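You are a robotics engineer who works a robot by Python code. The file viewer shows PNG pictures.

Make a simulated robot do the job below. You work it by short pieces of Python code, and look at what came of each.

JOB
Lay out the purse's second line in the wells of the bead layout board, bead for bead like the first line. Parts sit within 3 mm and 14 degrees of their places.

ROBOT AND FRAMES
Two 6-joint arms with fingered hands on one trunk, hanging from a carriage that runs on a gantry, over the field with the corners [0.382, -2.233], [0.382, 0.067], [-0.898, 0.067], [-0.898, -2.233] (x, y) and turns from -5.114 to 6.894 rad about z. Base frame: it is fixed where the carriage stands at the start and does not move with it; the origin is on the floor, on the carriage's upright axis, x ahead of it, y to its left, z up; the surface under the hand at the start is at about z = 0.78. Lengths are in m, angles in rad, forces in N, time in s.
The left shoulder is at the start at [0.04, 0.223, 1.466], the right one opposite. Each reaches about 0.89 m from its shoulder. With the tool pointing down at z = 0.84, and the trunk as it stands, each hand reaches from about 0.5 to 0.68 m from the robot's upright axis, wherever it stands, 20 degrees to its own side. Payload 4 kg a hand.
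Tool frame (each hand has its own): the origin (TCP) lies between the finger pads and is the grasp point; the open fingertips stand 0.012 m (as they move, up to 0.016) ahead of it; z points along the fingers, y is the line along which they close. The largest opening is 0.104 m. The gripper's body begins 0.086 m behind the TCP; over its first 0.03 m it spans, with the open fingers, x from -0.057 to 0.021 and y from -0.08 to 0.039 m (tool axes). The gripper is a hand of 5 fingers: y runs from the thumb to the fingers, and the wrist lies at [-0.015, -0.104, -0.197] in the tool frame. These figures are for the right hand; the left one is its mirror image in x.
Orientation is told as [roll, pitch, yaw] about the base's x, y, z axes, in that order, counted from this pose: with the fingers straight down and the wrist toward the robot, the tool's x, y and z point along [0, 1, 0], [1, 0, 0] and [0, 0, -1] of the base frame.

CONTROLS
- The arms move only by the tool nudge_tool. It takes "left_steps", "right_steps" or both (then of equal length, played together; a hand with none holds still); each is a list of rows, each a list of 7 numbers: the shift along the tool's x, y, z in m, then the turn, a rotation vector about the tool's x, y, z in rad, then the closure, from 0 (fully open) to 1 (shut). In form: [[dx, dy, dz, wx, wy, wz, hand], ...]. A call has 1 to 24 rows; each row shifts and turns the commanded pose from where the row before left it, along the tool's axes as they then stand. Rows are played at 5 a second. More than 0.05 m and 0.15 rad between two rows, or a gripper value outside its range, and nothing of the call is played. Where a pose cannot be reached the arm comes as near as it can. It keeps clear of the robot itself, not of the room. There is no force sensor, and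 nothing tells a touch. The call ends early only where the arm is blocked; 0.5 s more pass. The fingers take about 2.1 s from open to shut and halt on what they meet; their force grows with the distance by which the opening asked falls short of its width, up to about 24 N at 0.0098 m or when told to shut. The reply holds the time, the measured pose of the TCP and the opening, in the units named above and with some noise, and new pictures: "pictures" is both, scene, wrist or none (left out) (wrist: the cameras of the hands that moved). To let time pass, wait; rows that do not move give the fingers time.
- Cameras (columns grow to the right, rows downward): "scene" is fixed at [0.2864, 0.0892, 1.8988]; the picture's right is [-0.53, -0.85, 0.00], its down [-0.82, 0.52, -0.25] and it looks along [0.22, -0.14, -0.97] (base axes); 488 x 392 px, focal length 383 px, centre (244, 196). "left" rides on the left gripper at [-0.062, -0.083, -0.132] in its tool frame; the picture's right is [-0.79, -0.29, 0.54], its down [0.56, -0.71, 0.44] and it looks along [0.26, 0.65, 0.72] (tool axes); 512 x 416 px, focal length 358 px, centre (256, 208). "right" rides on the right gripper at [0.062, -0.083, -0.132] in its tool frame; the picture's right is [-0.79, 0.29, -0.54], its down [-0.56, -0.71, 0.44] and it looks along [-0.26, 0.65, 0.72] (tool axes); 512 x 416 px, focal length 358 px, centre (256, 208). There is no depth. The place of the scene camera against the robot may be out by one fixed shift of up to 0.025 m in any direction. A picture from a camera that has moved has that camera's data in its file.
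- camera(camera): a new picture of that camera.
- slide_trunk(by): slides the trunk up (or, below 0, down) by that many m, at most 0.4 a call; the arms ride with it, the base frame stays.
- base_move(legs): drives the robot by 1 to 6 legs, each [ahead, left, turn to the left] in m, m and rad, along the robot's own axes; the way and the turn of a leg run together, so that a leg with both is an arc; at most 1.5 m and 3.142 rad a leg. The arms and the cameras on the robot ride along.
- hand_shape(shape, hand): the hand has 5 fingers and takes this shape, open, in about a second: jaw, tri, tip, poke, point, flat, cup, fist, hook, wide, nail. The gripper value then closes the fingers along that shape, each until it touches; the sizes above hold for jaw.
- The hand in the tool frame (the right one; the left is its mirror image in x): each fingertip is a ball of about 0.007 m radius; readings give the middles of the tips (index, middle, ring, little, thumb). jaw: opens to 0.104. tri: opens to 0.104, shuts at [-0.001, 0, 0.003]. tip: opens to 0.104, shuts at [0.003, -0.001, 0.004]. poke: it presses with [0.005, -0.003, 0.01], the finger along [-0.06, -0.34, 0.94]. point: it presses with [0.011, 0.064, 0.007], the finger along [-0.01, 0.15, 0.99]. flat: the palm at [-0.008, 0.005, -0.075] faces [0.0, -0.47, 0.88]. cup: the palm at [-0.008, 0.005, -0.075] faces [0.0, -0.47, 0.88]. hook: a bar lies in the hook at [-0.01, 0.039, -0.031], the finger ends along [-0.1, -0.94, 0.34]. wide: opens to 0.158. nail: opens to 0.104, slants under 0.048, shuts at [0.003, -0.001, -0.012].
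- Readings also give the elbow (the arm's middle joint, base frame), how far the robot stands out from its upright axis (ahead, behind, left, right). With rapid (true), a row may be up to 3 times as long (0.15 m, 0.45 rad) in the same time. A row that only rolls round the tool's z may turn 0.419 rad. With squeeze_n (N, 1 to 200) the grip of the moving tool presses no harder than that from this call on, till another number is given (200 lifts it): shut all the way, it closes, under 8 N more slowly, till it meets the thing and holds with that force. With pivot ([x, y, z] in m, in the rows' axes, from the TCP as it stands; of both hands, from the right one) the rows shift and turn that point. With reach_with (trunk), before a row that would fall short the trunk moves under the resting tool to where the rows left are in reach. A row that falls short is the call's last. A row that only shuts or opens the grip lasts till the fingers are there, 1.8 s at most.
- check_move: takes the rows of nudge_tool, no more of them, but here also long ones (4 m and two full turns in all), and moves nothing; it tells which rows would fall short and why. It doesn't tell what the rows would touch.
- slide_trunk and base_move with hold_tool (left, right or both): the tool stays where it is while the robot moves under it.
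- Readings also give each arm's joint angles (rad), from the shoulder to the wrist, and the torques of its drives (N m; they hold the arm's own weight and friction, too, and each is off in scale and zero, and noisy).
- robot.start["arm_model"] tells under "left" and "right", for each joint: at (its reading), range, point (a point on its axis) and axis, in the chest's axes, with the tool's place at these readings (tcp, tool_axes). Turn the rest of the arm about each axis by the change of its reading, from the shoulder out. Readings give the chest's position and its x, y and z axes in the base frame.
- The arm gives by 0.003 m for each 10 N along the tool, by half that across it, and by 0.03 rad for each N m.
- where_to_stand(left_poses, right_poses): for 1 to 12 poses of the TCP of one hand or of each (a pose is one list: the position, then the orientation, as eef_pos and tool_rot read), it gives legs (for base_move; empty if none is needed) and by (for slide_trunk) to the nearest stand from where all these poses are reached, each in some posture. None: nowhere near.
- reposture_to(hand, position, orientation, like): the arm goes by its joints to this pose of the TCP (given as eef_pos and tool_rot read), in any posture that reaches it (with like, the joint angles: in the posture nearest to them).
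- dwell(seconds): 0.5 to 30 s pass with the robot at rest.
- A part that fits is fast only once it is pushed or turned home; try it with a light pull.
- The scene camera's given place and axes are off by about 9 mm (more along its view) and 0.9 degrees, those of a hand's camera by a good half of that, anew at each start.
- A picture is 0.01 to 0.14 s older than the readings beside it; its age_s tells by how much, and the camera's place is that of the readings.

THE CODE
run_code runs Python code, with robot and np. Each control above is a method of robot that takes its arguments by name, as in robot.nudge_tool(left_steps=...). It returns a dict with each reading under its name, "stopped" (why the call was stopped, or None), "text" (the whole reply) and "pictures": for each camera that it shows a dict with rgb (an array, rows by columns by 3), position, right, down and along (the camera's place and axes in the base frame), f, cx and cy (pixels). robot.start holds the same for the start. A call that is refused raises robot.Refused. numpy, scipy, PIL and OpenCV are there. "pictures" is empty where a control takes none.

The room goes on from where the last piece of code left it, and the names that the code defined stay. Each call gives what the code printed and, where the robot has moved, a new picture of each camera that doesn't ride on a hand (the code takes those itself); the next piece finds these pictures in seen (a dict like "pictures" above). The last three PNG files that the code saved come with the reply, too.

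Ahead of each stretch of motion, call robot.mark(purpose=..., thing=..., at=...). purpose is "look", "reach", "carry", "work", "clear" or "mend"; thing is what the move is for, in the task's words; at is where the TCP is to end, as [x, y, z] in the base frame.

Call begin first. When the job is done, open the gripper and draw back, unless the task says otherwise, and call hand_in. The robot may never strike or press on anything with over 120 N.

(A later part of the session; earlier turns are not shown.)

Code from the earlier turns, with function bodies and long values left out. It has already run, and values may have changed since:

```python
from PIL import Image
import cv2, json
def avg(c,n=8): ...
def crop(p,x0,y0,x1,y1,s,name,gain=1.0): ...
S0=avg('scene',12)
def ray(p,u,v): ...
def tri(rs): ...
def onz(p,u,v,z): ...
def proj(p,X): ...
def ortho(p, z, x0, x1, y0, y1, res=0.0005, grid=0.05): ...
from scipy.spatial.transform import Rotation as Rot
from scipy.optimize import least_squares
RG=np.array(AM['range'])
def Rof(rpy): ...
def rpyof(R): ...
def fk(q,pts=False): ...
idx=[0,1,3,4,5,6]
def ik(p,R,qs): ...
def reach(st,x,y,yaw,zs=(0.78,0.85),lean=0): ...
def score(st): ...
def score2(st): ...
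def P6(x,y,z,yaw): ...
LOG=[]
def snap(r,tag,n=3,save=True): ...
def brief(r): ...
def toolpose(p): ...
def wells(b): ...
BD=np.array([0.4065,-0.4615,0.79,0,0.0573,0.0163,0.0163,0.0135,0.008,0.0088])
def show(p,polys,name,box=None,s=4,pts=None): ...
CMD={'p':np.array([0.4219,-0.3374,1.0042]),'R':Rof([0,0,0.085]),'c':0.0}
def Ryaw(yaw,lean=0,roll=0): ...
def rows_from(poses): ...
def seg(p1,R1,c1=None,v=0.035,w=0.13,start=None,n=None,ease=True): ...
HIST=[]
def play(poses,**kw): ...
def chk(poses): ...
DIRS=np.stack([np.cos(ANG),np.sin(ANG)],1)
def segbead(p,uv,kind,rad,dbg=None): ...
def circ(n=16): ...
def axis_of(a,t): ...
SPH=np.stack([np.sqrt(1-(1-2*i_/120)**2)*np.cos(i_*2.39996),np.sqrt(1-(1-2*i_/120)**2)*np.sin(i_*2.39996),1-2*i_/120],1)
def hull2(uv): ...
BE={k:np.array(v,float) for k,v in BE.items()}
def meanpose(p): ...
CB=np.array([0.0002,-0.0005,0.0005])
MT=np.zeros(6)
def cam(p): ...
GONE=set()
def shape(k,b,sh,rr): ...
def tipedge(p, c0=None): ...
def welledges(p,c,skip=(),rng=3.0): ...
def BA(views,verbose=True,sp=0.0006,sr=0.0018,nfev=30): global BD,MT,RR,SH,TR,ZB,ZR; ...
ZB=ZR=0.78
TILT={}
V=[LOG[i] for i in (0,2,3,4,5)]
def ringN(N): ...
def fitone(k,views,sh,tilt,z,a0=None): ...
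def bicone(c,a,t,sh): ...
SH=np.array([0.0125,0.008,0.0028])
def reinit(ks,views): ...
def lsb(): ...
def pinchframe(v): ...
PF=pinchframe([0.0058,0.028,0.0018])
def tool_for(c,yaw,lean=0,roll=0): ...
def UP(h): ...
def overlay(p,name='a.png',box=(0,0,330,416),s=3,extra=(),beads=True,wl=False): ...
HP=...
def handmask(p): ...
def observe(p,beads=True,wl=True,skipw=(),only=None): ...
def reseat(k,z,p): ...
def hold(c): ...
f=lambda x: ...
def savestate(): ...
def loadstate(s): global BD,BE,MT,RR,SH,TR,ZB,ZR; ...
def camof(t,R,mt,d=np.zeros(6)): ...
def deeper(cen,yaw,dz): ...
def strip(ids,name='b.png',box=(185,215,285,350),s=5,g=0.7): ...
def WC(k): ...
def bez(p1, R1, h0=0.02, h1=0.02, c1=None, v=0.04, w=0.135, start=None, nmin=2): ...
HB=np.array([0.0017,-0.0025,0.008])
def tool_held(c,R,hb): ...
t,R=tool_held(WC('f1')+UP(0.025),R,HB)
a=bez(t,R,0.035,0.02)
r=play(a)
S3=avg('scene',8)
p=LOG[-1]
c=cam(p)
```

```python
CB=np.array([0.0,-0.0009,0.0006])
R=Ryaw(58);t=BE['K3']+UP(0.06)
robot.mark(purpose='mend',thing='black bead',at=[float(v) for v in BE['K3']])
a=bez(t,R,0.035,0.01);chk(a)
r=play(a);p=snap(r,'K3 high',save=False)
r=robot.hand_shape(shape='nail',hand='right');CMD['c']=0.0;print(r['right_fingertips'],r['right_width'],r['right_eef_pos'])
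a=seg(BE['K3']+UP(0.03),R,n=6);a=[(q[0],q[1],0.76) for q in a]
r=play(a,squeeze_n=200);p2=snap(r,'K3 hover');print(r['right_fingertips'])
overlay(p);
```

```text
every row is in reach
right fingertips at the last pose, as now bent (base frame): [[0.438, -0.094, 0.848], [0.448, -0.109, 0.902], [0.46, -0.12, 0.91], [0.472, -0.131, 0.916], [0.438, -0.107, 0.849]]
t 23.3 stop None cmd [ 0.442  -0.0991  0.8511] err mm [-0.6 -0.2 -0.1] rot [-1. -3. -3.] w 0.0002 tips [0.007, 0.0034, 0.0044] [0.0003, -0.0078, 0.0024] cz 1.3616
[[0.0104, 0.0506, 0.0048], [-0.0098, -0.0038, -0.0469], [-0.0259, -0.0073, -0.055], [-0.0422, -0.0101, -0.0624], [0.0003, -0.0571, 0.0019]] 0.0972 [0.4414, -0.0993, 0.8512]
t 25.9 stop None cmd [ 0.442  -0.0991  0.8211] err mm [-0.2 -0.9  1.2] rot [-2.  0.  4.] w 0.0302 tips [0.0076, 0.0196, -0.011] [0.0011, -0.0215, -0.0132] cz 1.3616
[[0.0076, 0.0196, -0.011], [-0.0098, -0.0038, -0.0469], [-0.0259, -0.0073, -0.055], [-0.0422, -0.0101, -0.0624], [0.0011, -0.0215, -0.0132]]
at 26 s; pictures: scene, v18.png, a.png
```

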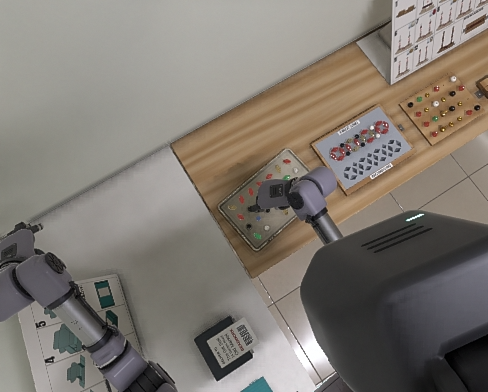

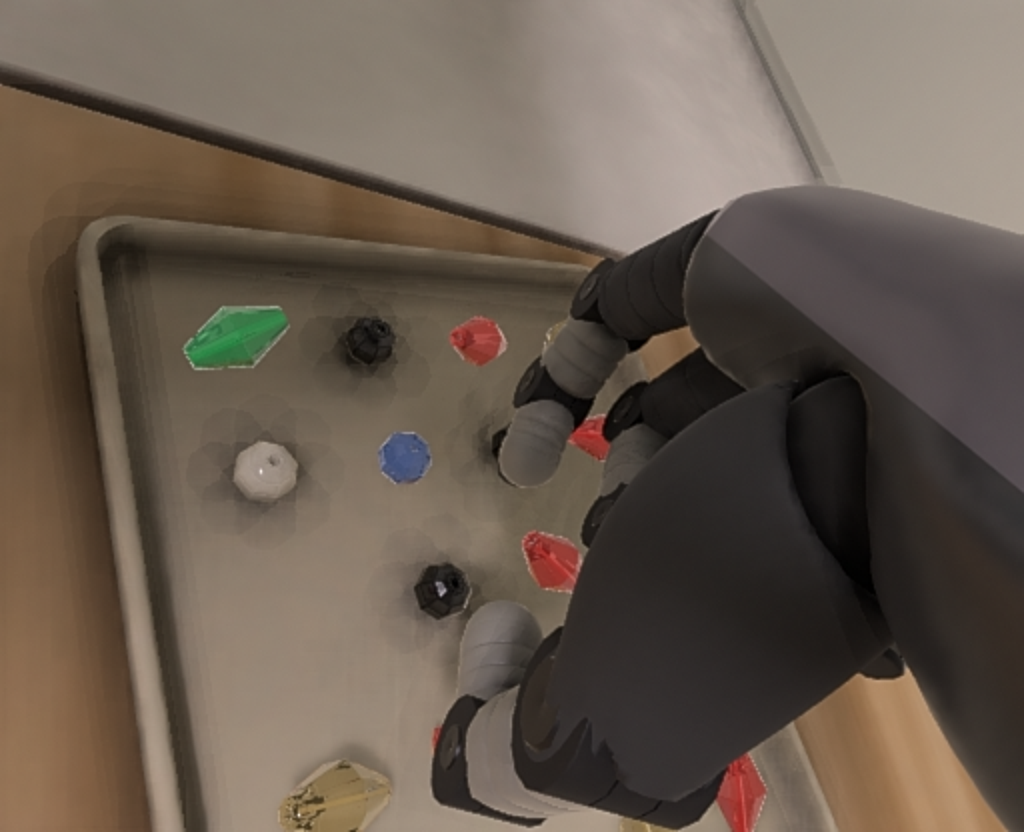

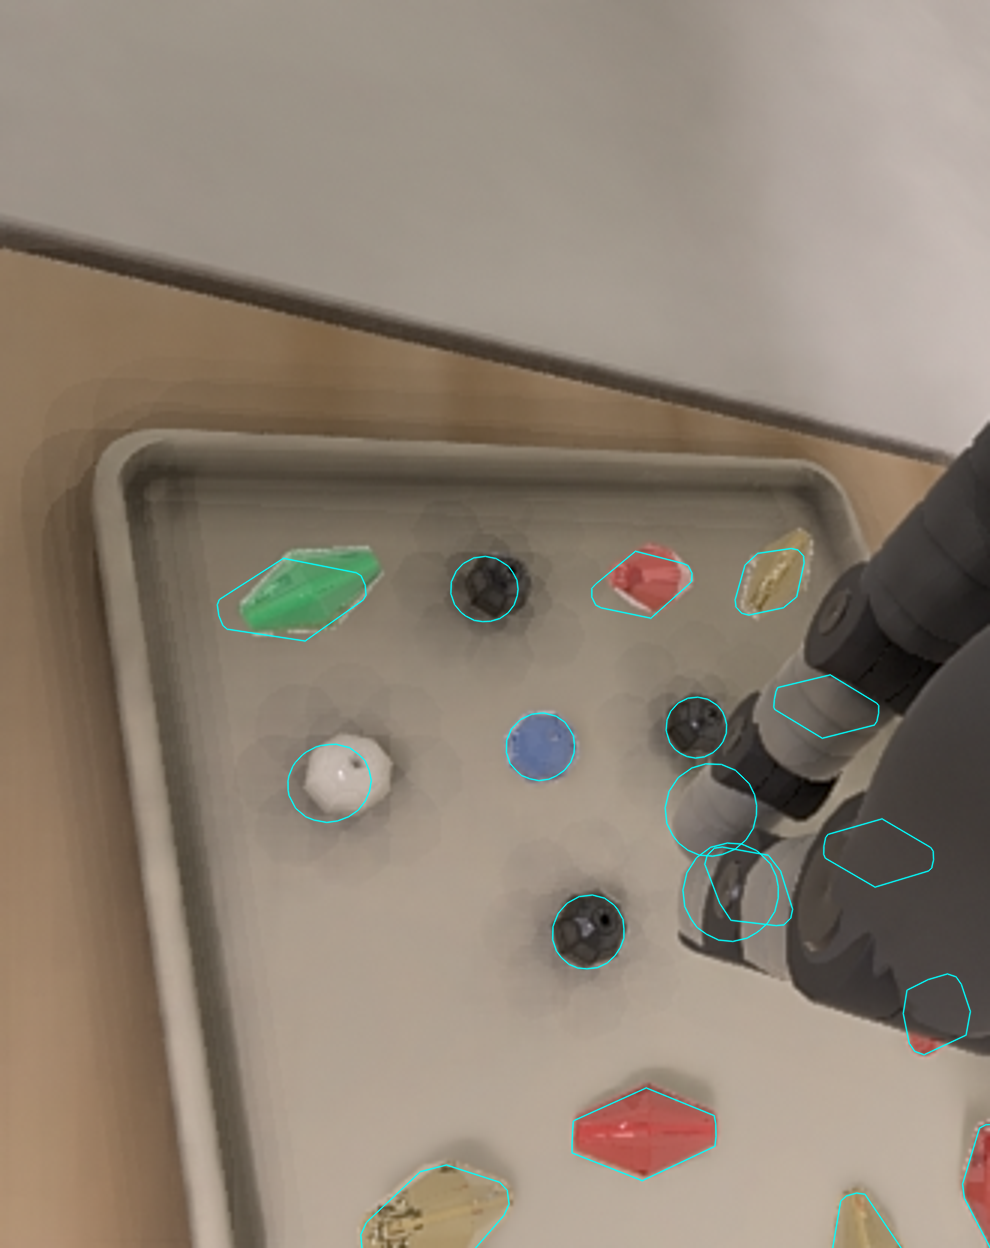

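```python
HPN=np.array([(495,455),(508,405),(520,370),(565,315),(590,260),(700,205),(800,172),(1024,215),(1024,832),(880,700),(700,832),(470,832),(428,790),(430,720),(455,690),(455,625),(490,595),(535,605),(555,620),(578,560),(582,510),(604,440),(590,420),(566,440),(555,480),(525,492),(500,480)])/2
def handmask(p):
    m=np.zeros((416,512),np.uint8)
    if p['r']['right_width']>0.04:return m
    cv2.fillPoly(m,[(HPN if p['r']['right_shape']=='nail' else HP).astype(np.int32)],1);c0=camof(np.zeros(3),np.eye(3),MT)
    for j in(0,4):cv2.fillPoly(m,[hull2(proj(c0,np.array(p['r']['right_fingertips'][j])+SPH*0.0085)).astype(np.int32)],1)
    return cv2.dilate(m,np.ones((3,3),np.uint8))
pa,pb=LOG[-2],LOG[-1];c=cam(pa)
for k,uv in {'V2':(310,590),'K2':(492,587),'R6':(650,578),'G1':(777,572),'W2':(348,775)}.items():BE[k][:3]=onz(c,uv[0]/3,uv[1]/3,ZB if len(BE[k])>3 else ZR)
BE['W1'][:3]=onz(cam(LOG[6]),527/2,529/2,ZR);BE['G4'][:3]=onz(cam(LOG[6]),66/2,268/2,ZB)
BE['G1'][3]=np.radians(50);BE['R6'][3]=np.radians(15);BE['V2'][3]=np.radians(20)
def observe2(p,ks):
    c=cam(p)
    for k in ks:
        b=BE[k];z=(b[:3]-c['position'])@c['along'];h=segbead(p,proj(c,b[:3]),k[0],c['f']*0.0135/z)
        if h is not None:p['ob'][k]=(h@DIRS.T).max(0);p.setdefault('h',{})[k]=h
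for p in(pa,pb):observe(p,wl=False);V.append(p)
observe2(pa,['V2','R6','G1']);observe2(pb,['V2','R6'])
for i in (6,7,9):observe2(LOG[i],['G4']);print('G4' in LOG[i]['ob'])
reinit(['V2','R6','G1','G4'],V)
pb['tip']=None
print(list(pa['ob']),list(pb['ob']));BA(V);lsb()
overlay(pb,'a.png',box=(60,130,330,416),s=4)
c0=camof(np.zeros(3),np.eye(3),MT)
def onx(uv,x):o,d=ray(c0,*uv);return o+d*(x-o[0])/d[0]
for nm,uv,xs in [('nail thumb IP',(452/2,745/2),(0.008,0.012)),('nail thumb MP',(542/2,698/2),(0.012,0.016)),('nail idx DIP',(526/2,383/2),(0.015,0.018)),('nail idx PIP',(588/2,290/2),(0.017,0.021)),
 ('tip thumb IP',(461/2,668/2),(0.008,0.012)),('tip thumb MP',(537/2,668/2),(0.012,0.016)),('tip idx DIP',(504/2,420/2),(0.014,0.017)),('tip idx PIP',(570/2,340/2),(0.017,0.021))]:
    print(nm,[onx(uv,x) for x in xs])
```

```text
True
True
False
['R6', 'R8', 'K2', 'K3', 'B1', 'V2', 'G1'] ['R6', 'K2', 'K3', 'B1', 'V2']
cost 136.76279365705184 4037 nfev 12
MT [-3.8805  3.1773  1.4337 -0.2218  7.6877  8.4854] [0.6183 0.6588 1.0671 1.8336 1.6573 2.5745]
BD [ 0.406  -0.4584  0.7966 -0.0013  0.0559  0.016   0.016   0.0136  0.0079  0.0086] [1.0667 0.6677 1.5828 2.722  0.2157 0.0696 0.0704 0.1573 0.0918 0.0633]
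SH [0.0126 0.0079 0.0027] 0.006779335649271681 ZB 0.7919206120062167 0.7910608225416323 1.2583671576462314 TR 0.006888048607935336
G1 [ 0.5062 -0.0128  0.7919] [50.6 19.9] 1
R1 [ 0.5115 -0.0497  0.792 ] [-16.8  20.9] 4
R2 [ 0.5174 -0.0864  0.7919] [-16.   20.6] 8
R3 [ 0.5234 -0.1229  0.792 ] [ 29.6 -20.2] 8
R4 [ 0.5288 -0.1596  0.792 ] [99.2 21.1] 10
G2 [ 0.535  -0.1961  0.7919] [-4.6 20.1] 5
R5 [ 0.5407 -0.2325  0.7919] [60.7 21. ] 4
R6 [ 0.4673 -0.0194  0.7919] [ 18.5 -21.6] 2
R7 [ 0.4799 -0.0926  0.7919] [-27.  -22.1] 7
G3 [ 0.4915 -0.1658  0.7918] [ 73.8 -22.7] 8
R8 [ 0.448  -0.1353  0.792 ] [-9.5 21.2] 8
R9 [ 0.4539 -0.1717  0.7919] [-80.   20.6] 8
G4 [ 0.4107 -0.1414  0.7918] [  3.3 -23.3] 5
R10 [ 0.4164 -0.1778  0.7919] [-61.4  21. ] 7
R11 [ 0.4222 -0.2144  0.7919] [-59.3 -20.8] 8
R12 [ 0.428  -0.2506  0.7922] [29.7 21.1] 11
K1 [ 0.4739 -0.0562  0.791 ] [] 4
K2 [ 0.4301 -0.0257  0.791 ] [] 2
K3 [ 0.4422 -0.0988  0.7909] [] 9
K4 [ 0.4623 -0.2475  0.793 ] [] 0
W1 [ 0.5036 -0.2383  0.7911] [] 0
W2 [ 0.3987 -0.0683  0.7911] [] 0
B1 [ 0.4363 -0.062   0.7912] [] 5
B2 [ 0.4598 -0.2079  0.7911] [] 11
V1 [ 0.4973 -0.202   0.7919] [ 78.8 -22.4] 6
V2 [ 0.3929 -0.0314  0.7919] [26.5 20.6] 2
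nail thumb IP [array([ 0.008 , -0.0466, -0.0215]), array([ 0.012 , -0.0492, -0.0302])]
nail thumb MP [array([ 0.012 , -0.0456, -0.0516]), array([ 0.016 , -0.0486, -0.0585])]
nail idx DIP [array([ 0.015 ,  0.0385, -0.0115]), array([ 0.018 ,  0.0302, -0.0197])]
nail idx PIP [array([ 0.017 ,  0.0535, -0.0332]), array([ 0.021 ,  0.0405, -0.0427])]
tip thumb IP [array([ 0.008 , -0.0323, -0.0149]), array([ 0.012 , -0.0361, -0.0241])]
tip thumb MP [array([ 0.012 , -0.0409, -0.0483]), array([ 0.016 , -0.0443, -0.0555])]
tip idx DIP [array([ 0.014 ,  0.0314, -0.0037]), array([ 0.017 ,  0.0239, -0.0123])]
tip idx PIP [array([ 0.017 ,  0.0355, -0.0331]), array([ 0.021 ,  0.0243, -0.0425])]
at 26 s; pictures: a.png
```

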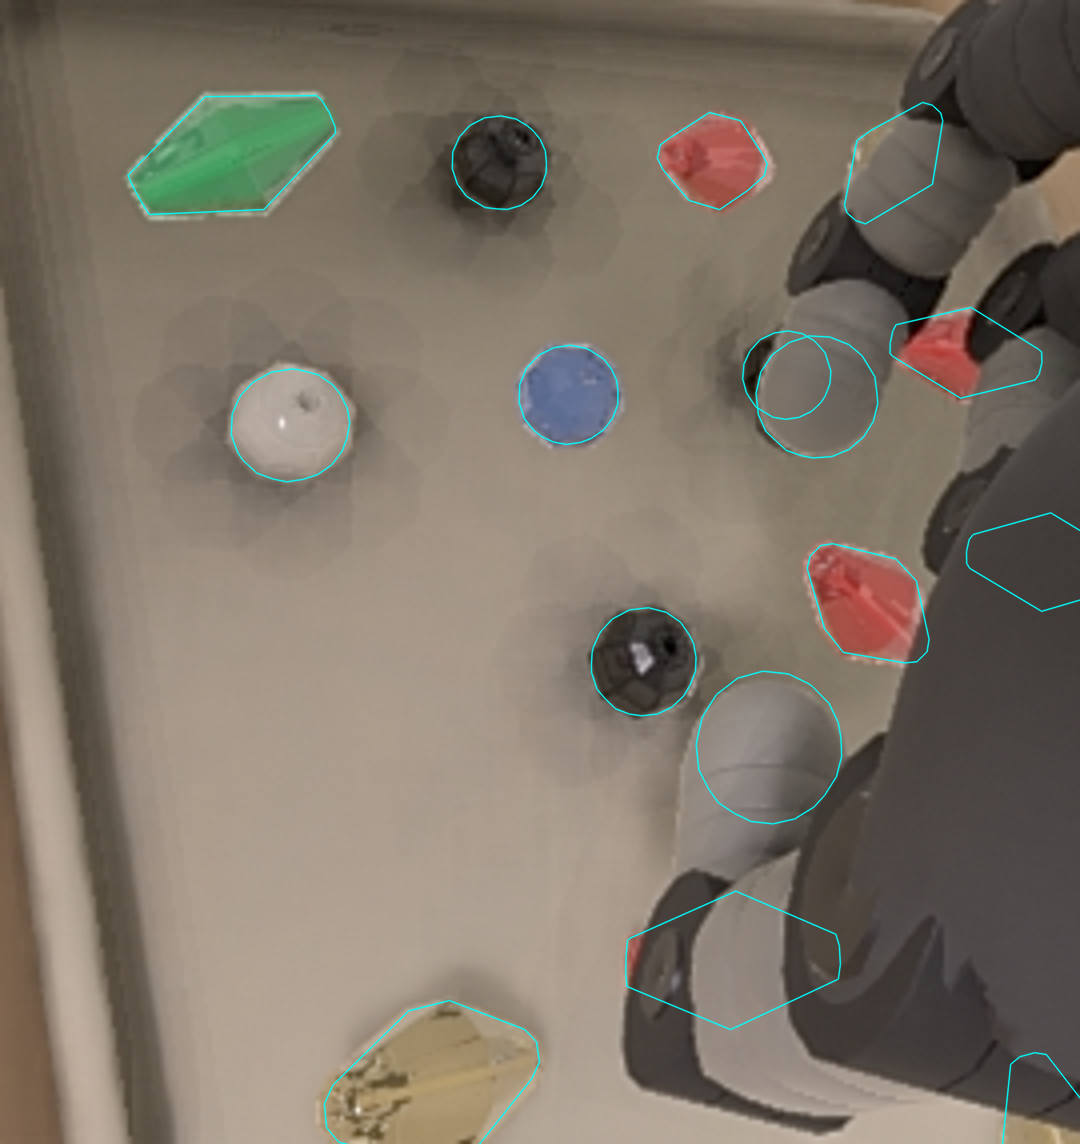

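```python
S4=avg('scene',6)
# scene-based place of K4 relative to its neighbours
def spot(p,uv,r=3):
    g=p['rgb'].mean(2);u,v=int(uv[0]),int(uv[1]);pa=g[v-r:v+r+1,u-r:u+r+1];w=np.clip(np.percentile(pa,80)*0.7-pa,0,None);ys,xs=np.mgrid[v-r:v+r+1,u-r:u+r+1]
    return np.array([(w*xs).sum(),(w*ys).sum()])/w.sum()+.5
a0=onz(S0,*spot(S0,(303.8,179.2)),0.791);a1=onz(S3,*spot(S3,(304,182.8)),0.791);BE['K4']=np.array([0.4655,-0.2443,ZR])+(a1-a0);print(BE['K4'])
PF=pinchframe([0.006,0.027,0.0]);PM=np.array([0.003,-0.0015,0.0035])
STAND=[0.0207,-0.0008,0.086,1.3615]
def reachT(t,R,q=None,st=None):
    bx,by,h,cz=st or STAND;Rh=Rot.from_euler('z',-h).as_matrix()
    q,e,sv=ik(Rh@(t-[bx,by,cz]),Rh@R,[0.2,0.5,0,1.5,0.3,-1.0,0.3] if q is None else q)
    return (e<1e-3),min(sv,0.5*np.min(np.minimum(q-RG[:,0],RG[:,1]-q)[idx])),q
def fingers(h,shape='tip'):
    S=[]
    if shape=='tip':
        ti=np.array([0.006,-0.0012+h,0.004]);tt=np.array([0,-0.0012-h,0.003])
        parts=[(ti,ti+[0.001,0.0065,-0.016],0.007,0.0085),(tt,tt+[0,-0.0125,-0.022],0.0073,0.010)]
        for dx in(-0.0035,0,0.0035):
            parts+=[(ti+[dx,0.003,0.0097],ti+[dx,0.008,-0.002],0.0008,0.0008),(tt+[dx,-0.002,0.0102],tt+[dx,-0.0085,-0.001],0.0008,0.0008)]
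    else:
        ti=np.array([0.007,-0.001+h,-0.011]);tt=np.array([0.0005,-0.001-h,-0.013])
        parts=[(ti,ti+[0.001,0.0155,-0.008],0.007,0.0085),(ti+[0.001,0.0155,-0.008],ti+[0.002,0.027,-0.027],0.0085,0.009),(tt,tt+[0,-0.0255,-0.011],0.0073,0.010)]
        for dx in(-0.0035,0,0.0035):
            parts+=[(ti+[dx,-0.004,0.0095],ti+[dx,0.007,0.005],0.0008,0.0008),(tt+[dx,0.0045,0.0095],tt+[dx,-0.007,0.006],0.0008,0.0008)]
    for a,b,r0,r1 in parts:
        for s in np.linspace(0,1,6):S.append([*(a+(b-a)*s),r0+(r1-r0)*s])
    return np.array(S)
def cloud(b):
    if len(b)==3:return b+SPH*0.007
    Vv=bicone(b[:3],b[3],b[4],SH);e=Vv[:8];out=[]
    for end in(Vv[8:16],Vv[16:]):
        for s in np.linspace(0,1,7):
            g=e+(end-e)*s;out+=[g,(g+np.roll(g,1,0))/2]
    return np.vstack(out)
PLACED={}
def clearance(t,R,h,skip=(),shape='tip',objs=None):
    F=fingers(h,shape);C=F[:,:3]@R.T+t+CB;best=(9,None)
    objs=objs if objs is not None else {**{k:b for k,b in BE.items() if k not in GONE},**PLACED}
    for k,b in objs.items():
        if k in skip or np.linalg.norm(b[:2]-t[:2])>0.085:continue
        d=(np.linalg.norm(C[:,None]-cloud(b)[None],axis=2)-F[:,3:]).min()
        if d<best[0]:best=(d,k)
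    return round(best[0]*1000,1),best[1]
ZT=0.7955
for k in TILT:
    if k[0]=='V':continue
    b=BE[k];o=[]
    for yw in (np.degrees(b[3])+90,np.degrees(b[3])-90):
        if not -80<yw<175:continue
        t,R=tool_for(b[:3],yw);t[2]=ZT
        o.append((round(yw),[round(reachT(t+UP(z),R)[1],3) if reachT(t+UP(z),R)[0] else None for z in(0,0.04)],clearance(t,R,0.0185,[k])))
    print(k,o)
for w in ('C1','C6','C7','C8','F1','N1','F4','N4'):
    t,R=tool_for(WC(w)+UP(0.012),90 if w[0]=='C' else 0);print(w,[reachT(t+UP(z),R)[:2] for z in(0,0.03)])
```

```text
[ 0.4559 -0.2382  0.7911]
R1 [(73, [np.float64(0.089), np.float64(0.077)], (np.float64(6.0), 'R2'))]
R2 [(74, [np.float64(0.135), np.float64(0.128)], (np.float64(2.9), 'R1'))]
R3 [(120, [np.float64(0.09), np.float64(0.107)], (np.float64(-1.5), 'R4')), (-60, [np.float64(0.005), None], (np.float64(-1.0), 'R4'))]
R4 [(9, [np.float64(0.097), np.float64(0.085)], (np.float64(2.5), 'G3'))]
G2 [(85, [np.float64(0.116), np.float64(0.129)], (np.float64(1.3), 'R4'))]
R7 [(63, [np.float64(0.112), np.float64(0.101)], (np.float64(10.1), 'R2'))]
G3 [(164, [np.float64(0.026), None], (np.float64(7.8), 'R9')), (-16, [np.float64(0.049), np.float64(0.029)], (np.float64(7.8), 'R4'))]
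R8 [(80, [np.float64(0.135), np.float64(0.124)], (np.float64(2.4), 'R9'))]
R9 [(10, [np.float64(0.085), np.float64(0.068)], (np.float64(2.2), 'R10'))]
R10 [(29, [np.float64(0.128), np.float64(0.12)], (np.float64(3.6), 'R9'))]
R11 [(31, [np.float64(0.128), np.float64(0.119)], (np.float64(4.7), 'B2'))]
R12 [(120, [np.float64(0.12), np.float64(0.085)], (np.float64(2.5), 'R11')), (-60, [np.float64(0.087), np.float64(0.073)], (np.float64(2.7), 'R11'))]
R5 [(151, [None, np.float64(0.033)], (np.float64(12.3), 'W1')), (-29, [np.float64(0.115), np.float64(0.118)], (np.float64(12.3), 'W1'))]
R6 [(108, [np.float64(0.069), np.float64(0.055)], (np.float64(2.5), 'K1')), (-72, [None, None], (np.float64(3.0), 'K1'))]
G1 [(141, [np.float64(0.061), np.float64(0.064)], (np.float64(9.8), 'R1')), (-39, [None, None], (np.float64(10.4), 'R1'))]
G4 [(93, [np.float64(0.131), np.float64(0.118)], (np.float64(-0.1), 'R10'))]
C1 [(np.True_, np.float64(0.10585155307550997)), (np.True_, np.float64(0.09769157795396959))]
C6 [(np.True_, np.float64(0.0682723152598291)), (np.True_, np.float64(0.07000925103308898))]
C7 [(np.True_, np.float64(0.05920621378326736)), (np.True_, np.float64(0.06365259822300516))]
C8 [(np.True_, np.float64(0.04094896863807226)), (np.True_, np.float64(0.052024574576447324))]
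F1 [(np.True_, np.float64(0.12769912799696592)), (np.True_, np.float64(0.11685634254136787))]
N1 [(np.True_, np.float64(0.12618259230046902)), (np.True_, np.float64(0.10801433414209037))]
F4 [(np.True_, np.float64(0.0723396759007314)), (np.True_, np.float64(0.06418347428348947))]
N4 [(np.True_, np.float64(0.061332469306131086)), (np.True_, np.float64(0.04559985835284533))]
at 26 s; pictures: none, as the robot has not moved
```

```python
def aim(k,off=0.001):
    b=BE[k];return b[:3]-np.sign(b[4])*off*np.array([np.cos(b[3]),np.sin(b[3]),0])
def pickpose(k,yw,z=None,off=0.001):
    t,R=tool_for(aim(k,off) if len(BE[k])>3 else BE[k],yw);t[2]=ZT if z is None else z;return t,R
k='R7';yw=np.degrees(BE[k][3])+90;t,R=pickpose(k,yw)
robot.mark(purpose='reach',thing='red bicone bead',at=[float(v) for v in t])
r=play(seg(t+UP(0.036),R,n=2))
r=robot.hand_shape(shape='tip',hand='right');CMD['c']=0.0
a=[(q[0],q[1],0.775) for q in seg(t+UP(0.022),R,n=6)]
r=play(a);p=snap(r,'R7 hover',save=False);observe(p,wl=False);V.append(p);print(list(p['ob']))
BA(V);overlay(p,'a.png',box=(100,150,330,400),s=5);print(BE[k])
```

```text
t 26.9 stop None cmd [ 0.4841 -0.0929  0.8315] err mm [-0.1 -2.2  0. ] rot [-1.  3. -1.] w 0.0263 tips [0.008, 0.0192, -0.0119] [0.0009, -0.0209, -0.013] cz 1.3616
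t 29.4 stop None cmd [ 0.4841 -0.0929  0.8175] err mm [-0.5 -1.1 -0.2] rot [ 2. -0.  4.] w 0.0283 tips [0.0068, 0.0189, 0.005] [-0.0003, -0.025, 0.0022] cz 1.3616
['G1', 'R6', 'K1', 'K2', 'K3', 'B1']
cost 177.09414703656137 4187 nfev 10
MT [-3.9232  3.1751  1.4279 -0.1639  7.7073  8.071 ] [0.5947 0.656  1.0586 1.7699 1.6095 2.317 ]
BD [ 0.4061 -0.4585  0.7966 -0.0009  0.056   0.016   0.016   0.0136  0.0079  0.0086] [1.0352 0.6659 1.5727 2.5176 0.2155 0.0693 0.0703 0.1572 0.0917 0.0633]
SH [0.0126 0.0079 0.0027] 0.006773240617316182 ZB 0.7918000680833208 0.790961987998018 1.2336776041278352 TR 0.0068841088977191385
[ 0.4799 -0.0925  0.7918 -0.4728 -0.3843]
at 29 s; pictures: scene, a.png
```

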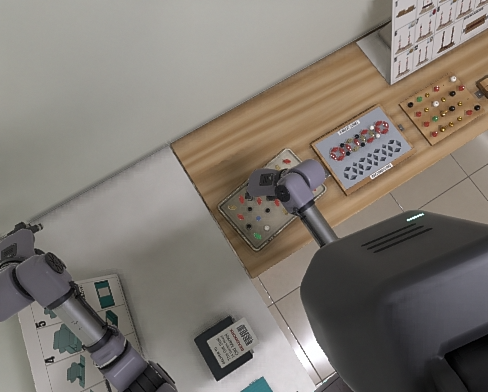

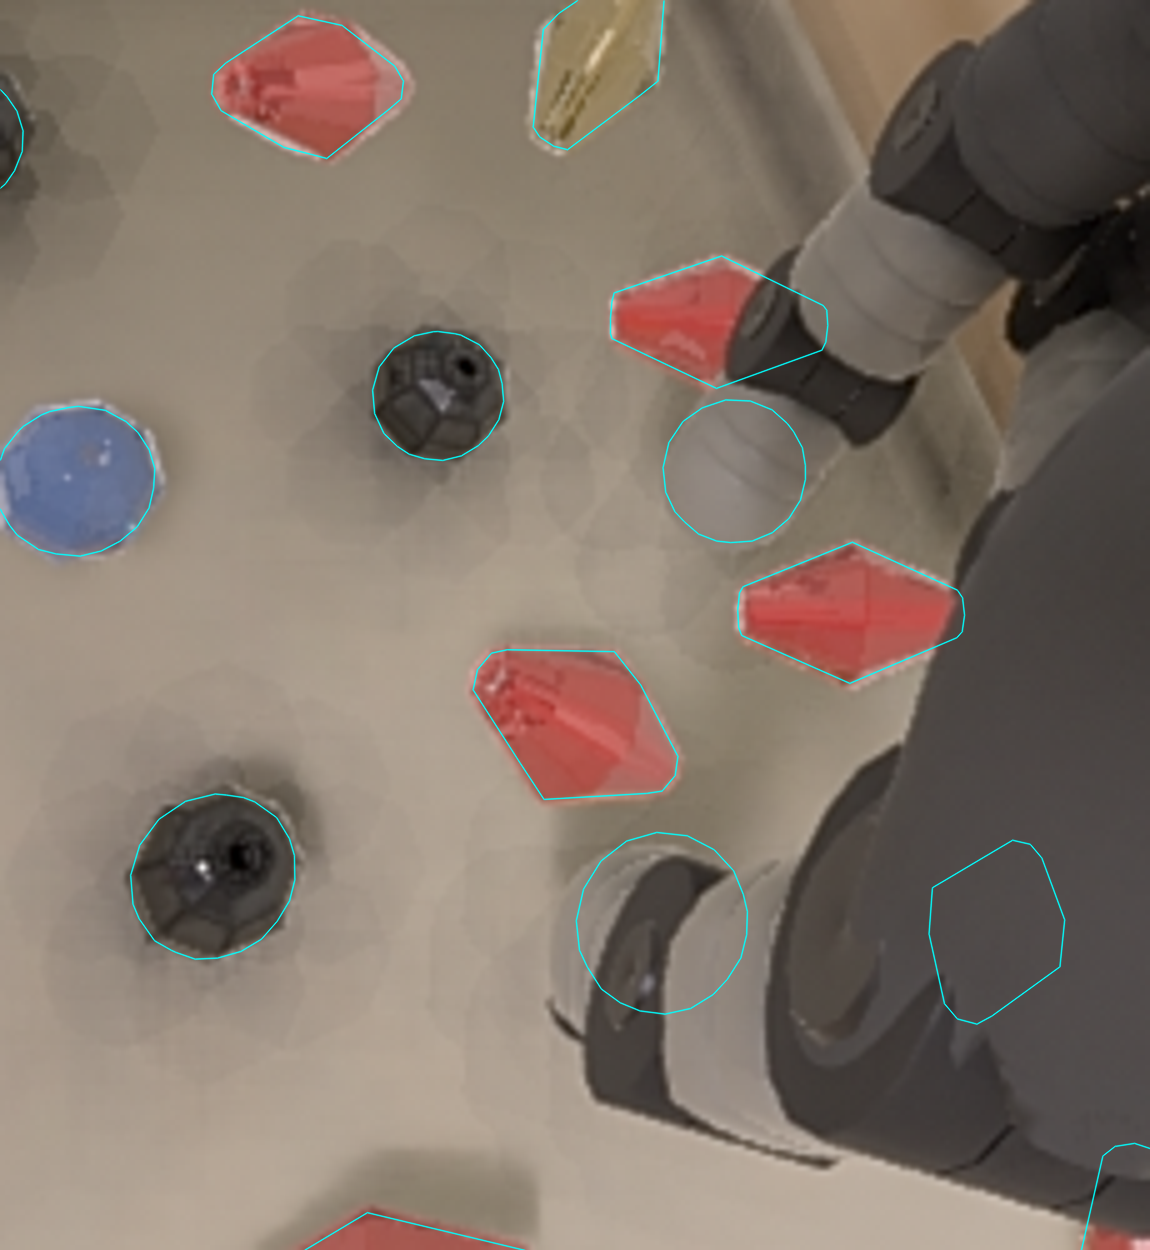

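```python
t,R=pickpose(k,yw)
a=[(t+UP(0.011),R,0.775),(t+UP(0.003),R,0.775),(t,R,0.775)]
r=play(a);p=snap(r,'R7 down',save=False);print(r['right_joint torques'],LOG[-2]['r']['right_joint torques'])
overlay(p,'a.png',box=(170,210,310,350),s=7);
```

```text
t 30.5 stop None cmd [ 0.484  -0.0929  0.7955] err mm [-0.6 -0.7  1.2] rot [ 2. -0.  4.] w 0.0236 tips [0.0066, 0.0163, 0.0047] [-0.0002, -0.0192, 0.0023] cz 1.3617
[10.52, -1.61, 0.76, 7.27, -0.23, 0.63, -0.07] [10.24, -1.92, 0.93, 8.18, -0.27, 0.55, 0.02]
at 30 s; pictures: scene, a.png
```

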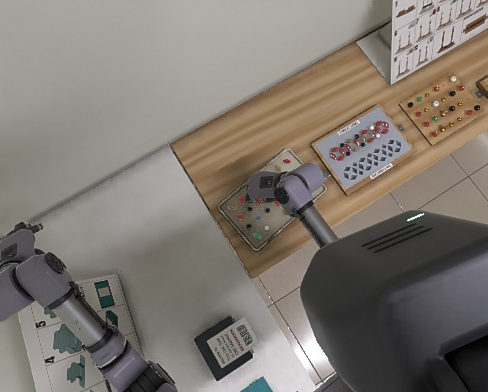

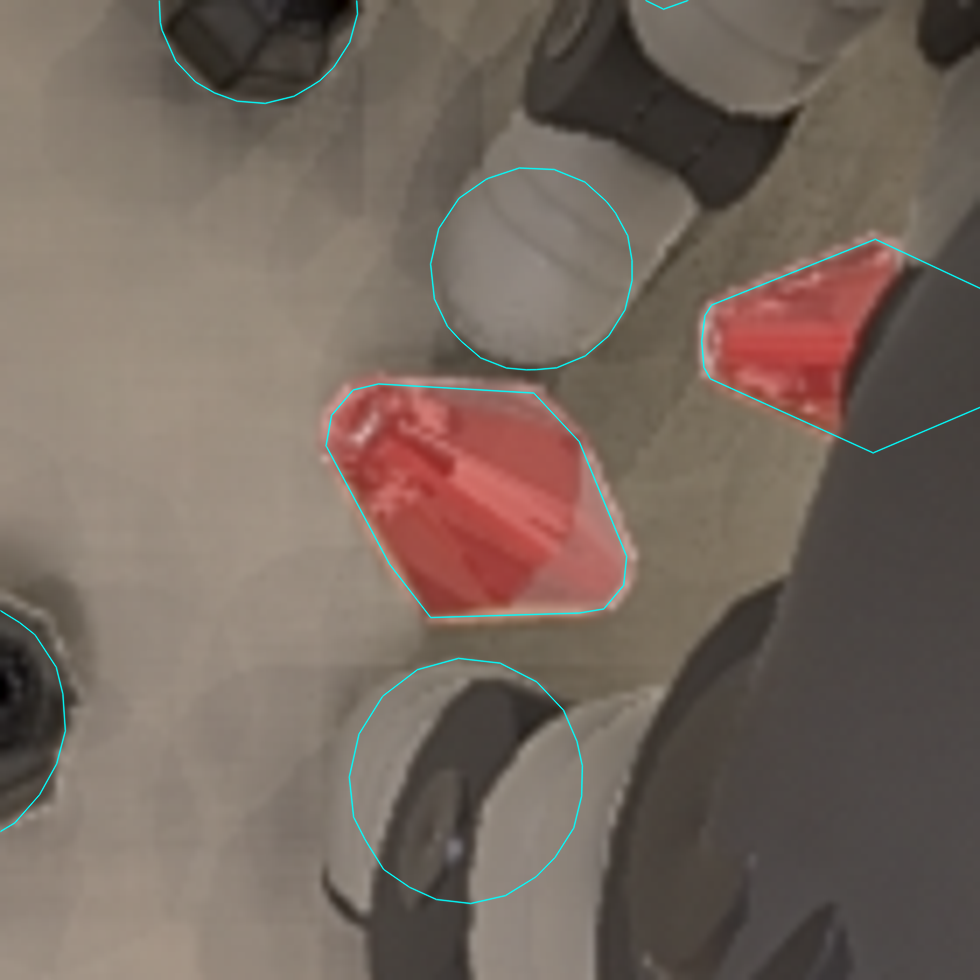

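```python
r=play(hold(1.0),squeeze_n=5);snap(r,'R7 shut',save=False);print(r['right_joint torques'])
robot.mark(purpose='carry',thing='red bicone bead',at=[float(v) for v in WC('C1')+UP(0.015)])
a=seg(CMD['p']+UP(0.004),CMD['R'],n=1);a+=seg(CMD['p']+UP(0.018),CMD['R'],n=2,start=a[-1])
r=play(a);p=snap(r,'R7 lift',save=False)
strip((-3,-2,-1),box=(205,235,285,335),s=6,g=0.7)
```

```text
t 31.6 stop None cmd [ 0.484  -0.0929  0.7955] err mm [-0.5 -0.8  1. ] rot [ 2. -0.  4.] w 0.0134 tips [0.0049, 0.0107, 0.0045] [0.0001, -0.0141, 0.0033] cz 1.3616
[10.33, -1.77, 0.95, 7.52, -0.29, 0.56, 0.02]
t 32.7 stop None cmd [ 0.484  -0.0929  0.8135] err mm [-0.2 -1.2 -0.2] rot [ 2. -1.  4.] w 0.0106 tips [0.0049, 0.0107, 0.0045] [-0.0007, -0.0143, 0.003] cz 1.3616
at 33 s; pictures: scene, b.png
```

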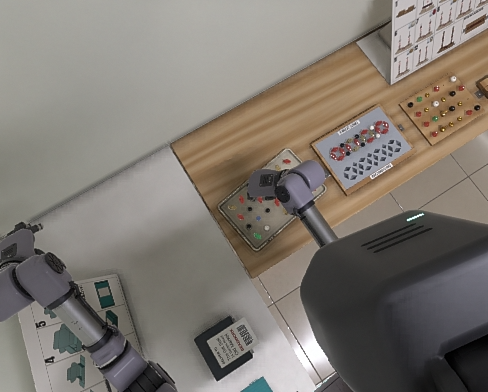

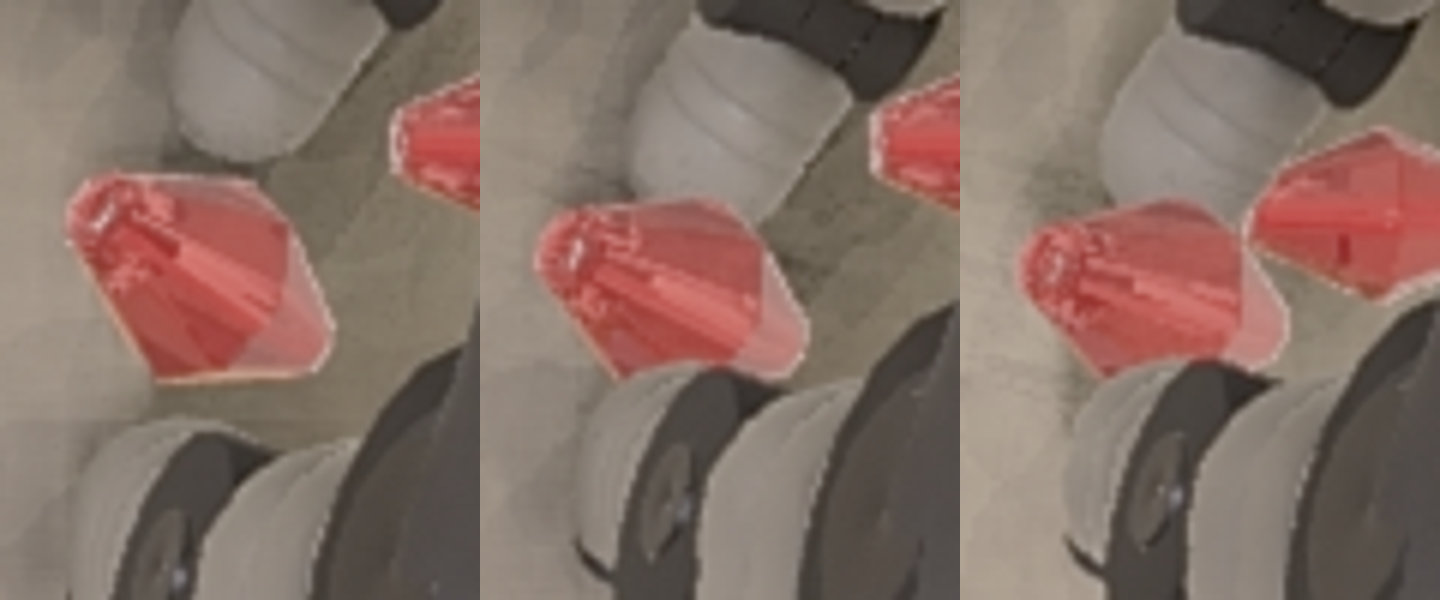

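```python
THP=np.array([(220,330),(220.5,308),(224,299),(232,294),(245,293),(257,296.5),(261,298.5),(268,296.5),(272,290),(284,283),(290,270),(296,255),(330,255),(330,340)])
def pmap(rgb,kind):
    r,g,b=[np.maximum(rgb[...,i],1) for i in range(3)]
    if kind=='R': return np.clip(((r-g)/(r+g)-0.075)/0.09,0,1)
    if kind=='G': return np.clip((((r+g)/2-b)/(r+g+b)*3-0.22)/0.14,0,1)*np.clip((0.16-(r-g)/(r+g))/0.04,0,1)
def sdist(H,P_):
    H=H.astype(float);e=np.roll(H,-1,0)-H;L=np.linalg.norm(e,axis=1);ok=L>1e-6;n=np.stack([e[ok,1],-e[ok,0]],1)/L[ok,None];H=H[ok]
    n*=np.sign(((H-H.mean(0))*n).sum(1))[:,None]
    return (P_@n.T-(H*n).sum(1)).max(1)
def hull64(uv): return uv[cv2.convexHull(uv.astype(np.float32),returnPoints=False)[:,0]]
def bic_local(x,roll=0):
    # x: centre in the tool frame, yaw and tilt in a frame with z up (tool z down)
    FL=np.diag([1,-1,-1.]);d=axis_of(x[3],x[4]);Vv=bicone(np.zeros(3),x[3],x[4],SH)@Rot.from_rotvec(d*roll).as_matrix().T
    return x[:3]+Vv@FL,FL@d
def fitheld(p,kind,x0,z=None,name='a.png',zs=0.0004):
    c0=camof(np.zeros(3),np.eye(3),MT);Pm=pmap(p['rgb'],kind);m=np.zeros((416,512),np.uint8)
    ty=p['r']['right_fingertips'][4][1];cv2.fillPoly(m,[(THP+[0,np.clip((-0.0143-ty)*1700,-2,8)]).astype(np.int32)],1)
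    ys,xs=np.mgrid[245:325,200:290];P_=np.stack([xs.ravel(),ys.ravel()],1)+.5;val=Pm[ys,xs].ravel();free=m[ys,xs].ravel()==0
    x=np.array(x0,float);z=x[2] if z is None else z
    for band,soft in((7,1.5),(4,0.7),(2.5,0.45)):
        sd=sdist(hull64(proj(c0,bic_local(x)[0])),P_);sel=free&(np.abs(sd)<band)
        def f(x):
            sd=sdist(hull64(proj(c0,bic_local(x)[0])),P_[sel]);return np.r_[1/(1+np.exp(sd/soft))-val[sel],(x[2]-z)/zs*3]
        s=least_squares(f,x,x_scale=[.001,.001,.001,.1,.1],diff_step=None,loss='soft_l1',f_scale=0.5);x=s.x
    Vv,d=bic_local(x);q=dict(p);q['rgb']=255*(p['rgb']/255)**0.7
    ends=proj(c0,[x[:3]+d*SH[0],x[:3]-d*SH[0]])
    im=show(q,[hull2(proj(c0,Vv)),proj(c0,Vv[8:16]),proj(c0,Vv[16:])],name,(200,240,290,330),7)
    return x,d,s.cost,im
def local_of(b,t,R):
    FL=np.diag([1,-1,-1.]);d=FL@(R.T@axis_of(b[3],b[4]));return np.r_[R.T@(b[:3]-t),np.arctan2(d[1],d[0]),np.arcsin(d[2])]
x0=local_of(BE['R7'],*meanpose(LOG[-3]));print(x0[:3],np.degrees(x0[3:]))
ims=[]
for i in(-2,-1):
    x,d,cost,im=fitheld(LOG[i],'R',x0,name=None);print(x[:3],np.degrees(x[3:]),cost);ims.append(im)
Image.fromarray(np.hstack(ims)).save('a.png')
# well depth from the apex seen in the close view
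p=LOG[16];c=cam(p);print(p['tag'])
for w,uv in(('n1',(548,1113)),('N1',(368,1035)),('F1',(466,842)),('N2',(697,1182))):
    o,dd=ray(c,uv[0]/3,uv[1]/3);X,e=tri([(o,dd),(WC(w),np.array([0,0,1.]))]);print(w,(X-WC(w))*1000,e)
```

```text
[ 0.004  -0.0014  0.0045] [-167.6774  -21.9891]
[ 0.0045 -0.0028  0.0045] [-162.9438  -15.952 ] 14.324477202516517
[ 0.0043 -0.0027  0.0045] [-157.1243  -17.0009] 13.241204708185276
f1 hover
n1 [-0.3526 -0.3254 -5.5305] [np.float64(0.00047980490089610106), np.float64(0.000479804900896113)]
N1 [  0.1403   0.2756 -10.8456] [np.float64(0.0003092038944967797), np.float64(0.0003092038944968555)]
F1 [ 0.1752  0.5651 -5.4604] [np.float64(0.0005916235199210763), np.float64(0.0005916235199211006)]
N2 [-0.3282 -0.2026 -5.7647] [np.float64(0.00038571436606270315), np.float64(0.0003857143660627765)]
at 33 s; pictures: a.png
```

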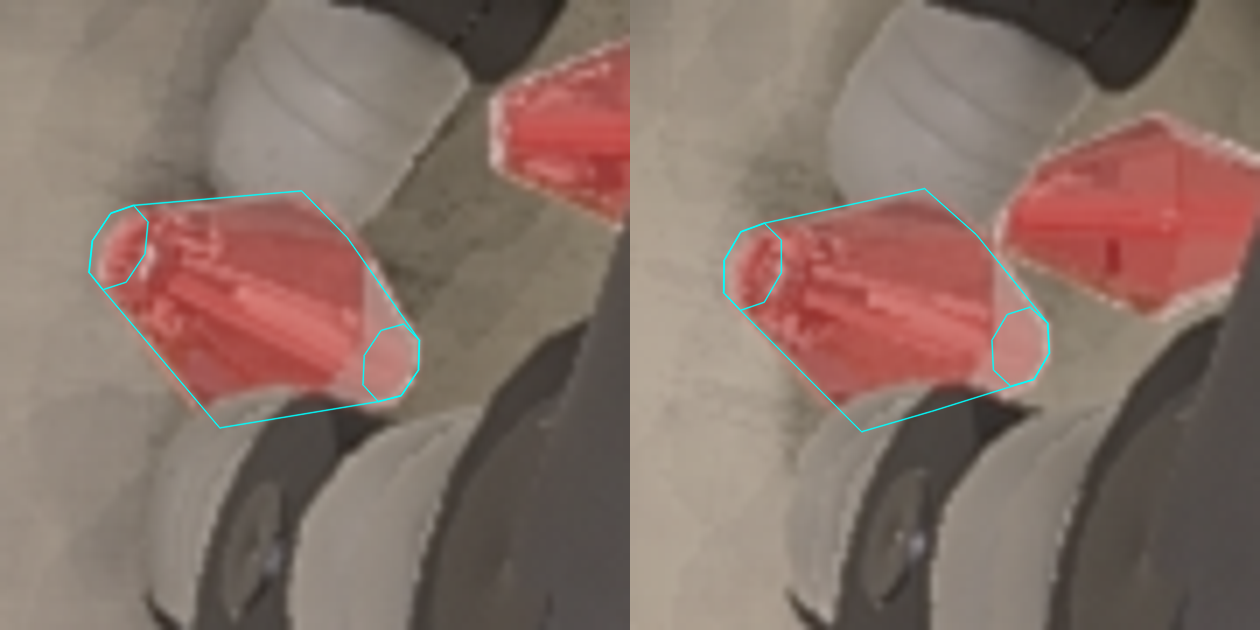

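```python
def fitheld(p,kind,x0,z=None,name='a.png',zs=0.0004):
    c0=camof(np.zeros(3),np.eye(3),MT);Pm=pmap(p['rgb'],kind);m=np.zeros((416,512),np.uint8)
    ty=p['r']['right_fingertips'][4][1];cv2.fillPoly(m,[(THP+[0,np.clip((-0.0143-ty)*1700,-2,8)]).astype(np.int32)],1)
    ys,xs=np.mgrid[245:325,200:290];P_=np.stack([xs.ravel(),ys.ravel()],1)+.5;val=Pm[ys,xs].ravel();free=m[ys,xs].ravel()==0
    z=x0[2] if z is None else z;best=None
    for r0 in(-0.26,0,0.26):
        x=np.r_[x0[:5],r0]
        for band,soft in((7,1.5),(4,0.7),(3,0.45)):
            sd=sdist(hull64(proj(c0,bic_local(x,x[5])[0])),P_);sel=free&(np.abs(sd)<band)
            def f(x):
                sd=sdist(hull64(proj(c0,bic_local(x,x[5])[0])),P_[sel])-(0.25 if kind=='R' else -0.3);return np.r_[1/(1+np.exp(sd/soft))-val[sel],(x[2]-z)/zs*3]
            s=least_squares(f,x,x_scale=[.001,.001,.001,.1,.1,.1],loss='soft_l1',f_scale=0.5,max_nfev=25);x=s.x
        if best is None or s.cost<best[0]:best=(s.cost,x)
    cost,x=best;Vv,d=bic_local(x,x[5]);q=dict(p);q['rgb']=255*(p['rgb']/255)**0.7
    im=show(q,[hull2(proj(c0,Vv)),proj(c0,Vv[8:16])],name,(200,240,290,330),6)
    print('held',(x[:3]*1000).round(1),np.degrees(x[3:]).round(1),'cost',round(cost,1))
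    return x,d,cost,im
def place_R(d,w,maxlean=10,roll=0):
    ta=BD[3]+(0 if w[0]=='C' else np.pi/2);nom=90 if w[0]=='C' else 0
    def Rr(v):return Ryaw(v[0],v[1],roll)@PF.T
    def f(v):
        a=Rr(v)@d;return [a[0]*-np.sin(ta)+a[1]*np.cos(ta),a[2]]
    v=least_squares(f,[nom,0]).x;lean=float(np.clip(v[1],-maxlean,maxlean))
    yw=least_squares(lambda y:f([y[0],lean])[:1],[v[0]]).x[0]
    return Rr([yw,lean]),yw,lean
def place_t(w,R,hb,clr=0.001,h=0.0165):
    t=WC(w)+UP(0.0045)-R@hb-CB
    for i in range(60):
        low=min((((F[:,:3]@R.T)[:,2]+t[2]+CB[2]-np.maximum(F[:,3],0)).min()) for F in (fingers(h),fingers(0.0125)))
        cl=min(clearance(t,R,hh,objs=PLACED)[0] for hh in(0.0125,h))/1000
        if low+0.001>=BD[2]+clr and cl>=clr*0.5:break
        t=t+UP(0.00025)
    return t,(t+CB+R@hb)[2]-BD[2]-0.0039
GONE.add('R7')
xh,dh,_,im=fitheld(LOG[-1],'R',x,z=0.005,name=None)
w='C1';R,yw,lean=place_R(dh,w);t,drop=place_t(w,R,xh[:3]);print(yw,lean,t,drop,reachT(t,R)[:2])
a=bez(t+UP(0.016),R,0.04,0.025,v=0.036);print(len(a),[q[0].round(3) for q in a]);chk(a)
r=play(a);p=snap(r,'C1 hover',save=False)
xh,dh,_,im2=fitheld(p,'R',xh,z=0.005,name=None);Image.fromarray(np.hstack([im,im2])).save('b.png')
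observe(p);print(list(p['ob']),len(p['we']));overlay(p,wl=True);
```

```text
held [ 4.  -2.5  5. ] [-157.1  -18.5   26.5] cost 8.9
80.01019166250211 -10.0 [ 0.4099 -0.3567  0.8114] 0.0058499999999993705 (np.True_, np.float64(0.0937894817050136))
12 [array([ 0.484, -0.095,  0.819]), array([ 0.481, -0.103,  0.826]), array([ 0.476, -0.12 ,  0.833]), array([ 0.469, -0.147,  0.838]), array([ 0.459, -0.184,  0.843]), array([ 0.447, -0.225,  0.845]), array([ 0.435, -0.266,  0.845]), array([ 0.425, -0.302,  0.843]), array([ 0.417, -0.33 ,  0.839]), array([ 0.413, -0.347,  0.835]), array([ 0.41 , -0.355,  0.831]), array([ 0.41 , -0.357,  0.827])]
every row is in reach
right fingertips at the last pose, as now bent (base frame): [[0.409, -0.345, 0.823], [0.408, -0.363, 0.886], [0.421, -0.372, 0.894], [0.432, -0.38, 0.903], [0.405, -0.371, 0.825]]
t 35.4 stop None cmd [ 0.4099 -0.3567  0.8274] err mm [-1.3 -0.9  1.2] rot [ 1. -1. -3.] w 0.0126 tips [0.0064, 0.0096, 0.0037] [0.0, -0.0136, 0.0033] cz 1.3616
held [ 4.3 -2.5  5. ] [-154.4  -20.   -14.3] cost 5.2
['R1', 'R2', 'R3', 'R4', 'G3', 'R8', 'R9', 'G4', 'R10', 'R11', 'R12', 'K1', 'K3', 'K4', 'B2'] 54
at 35 s; pictures: scene, b.png, a.png
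```

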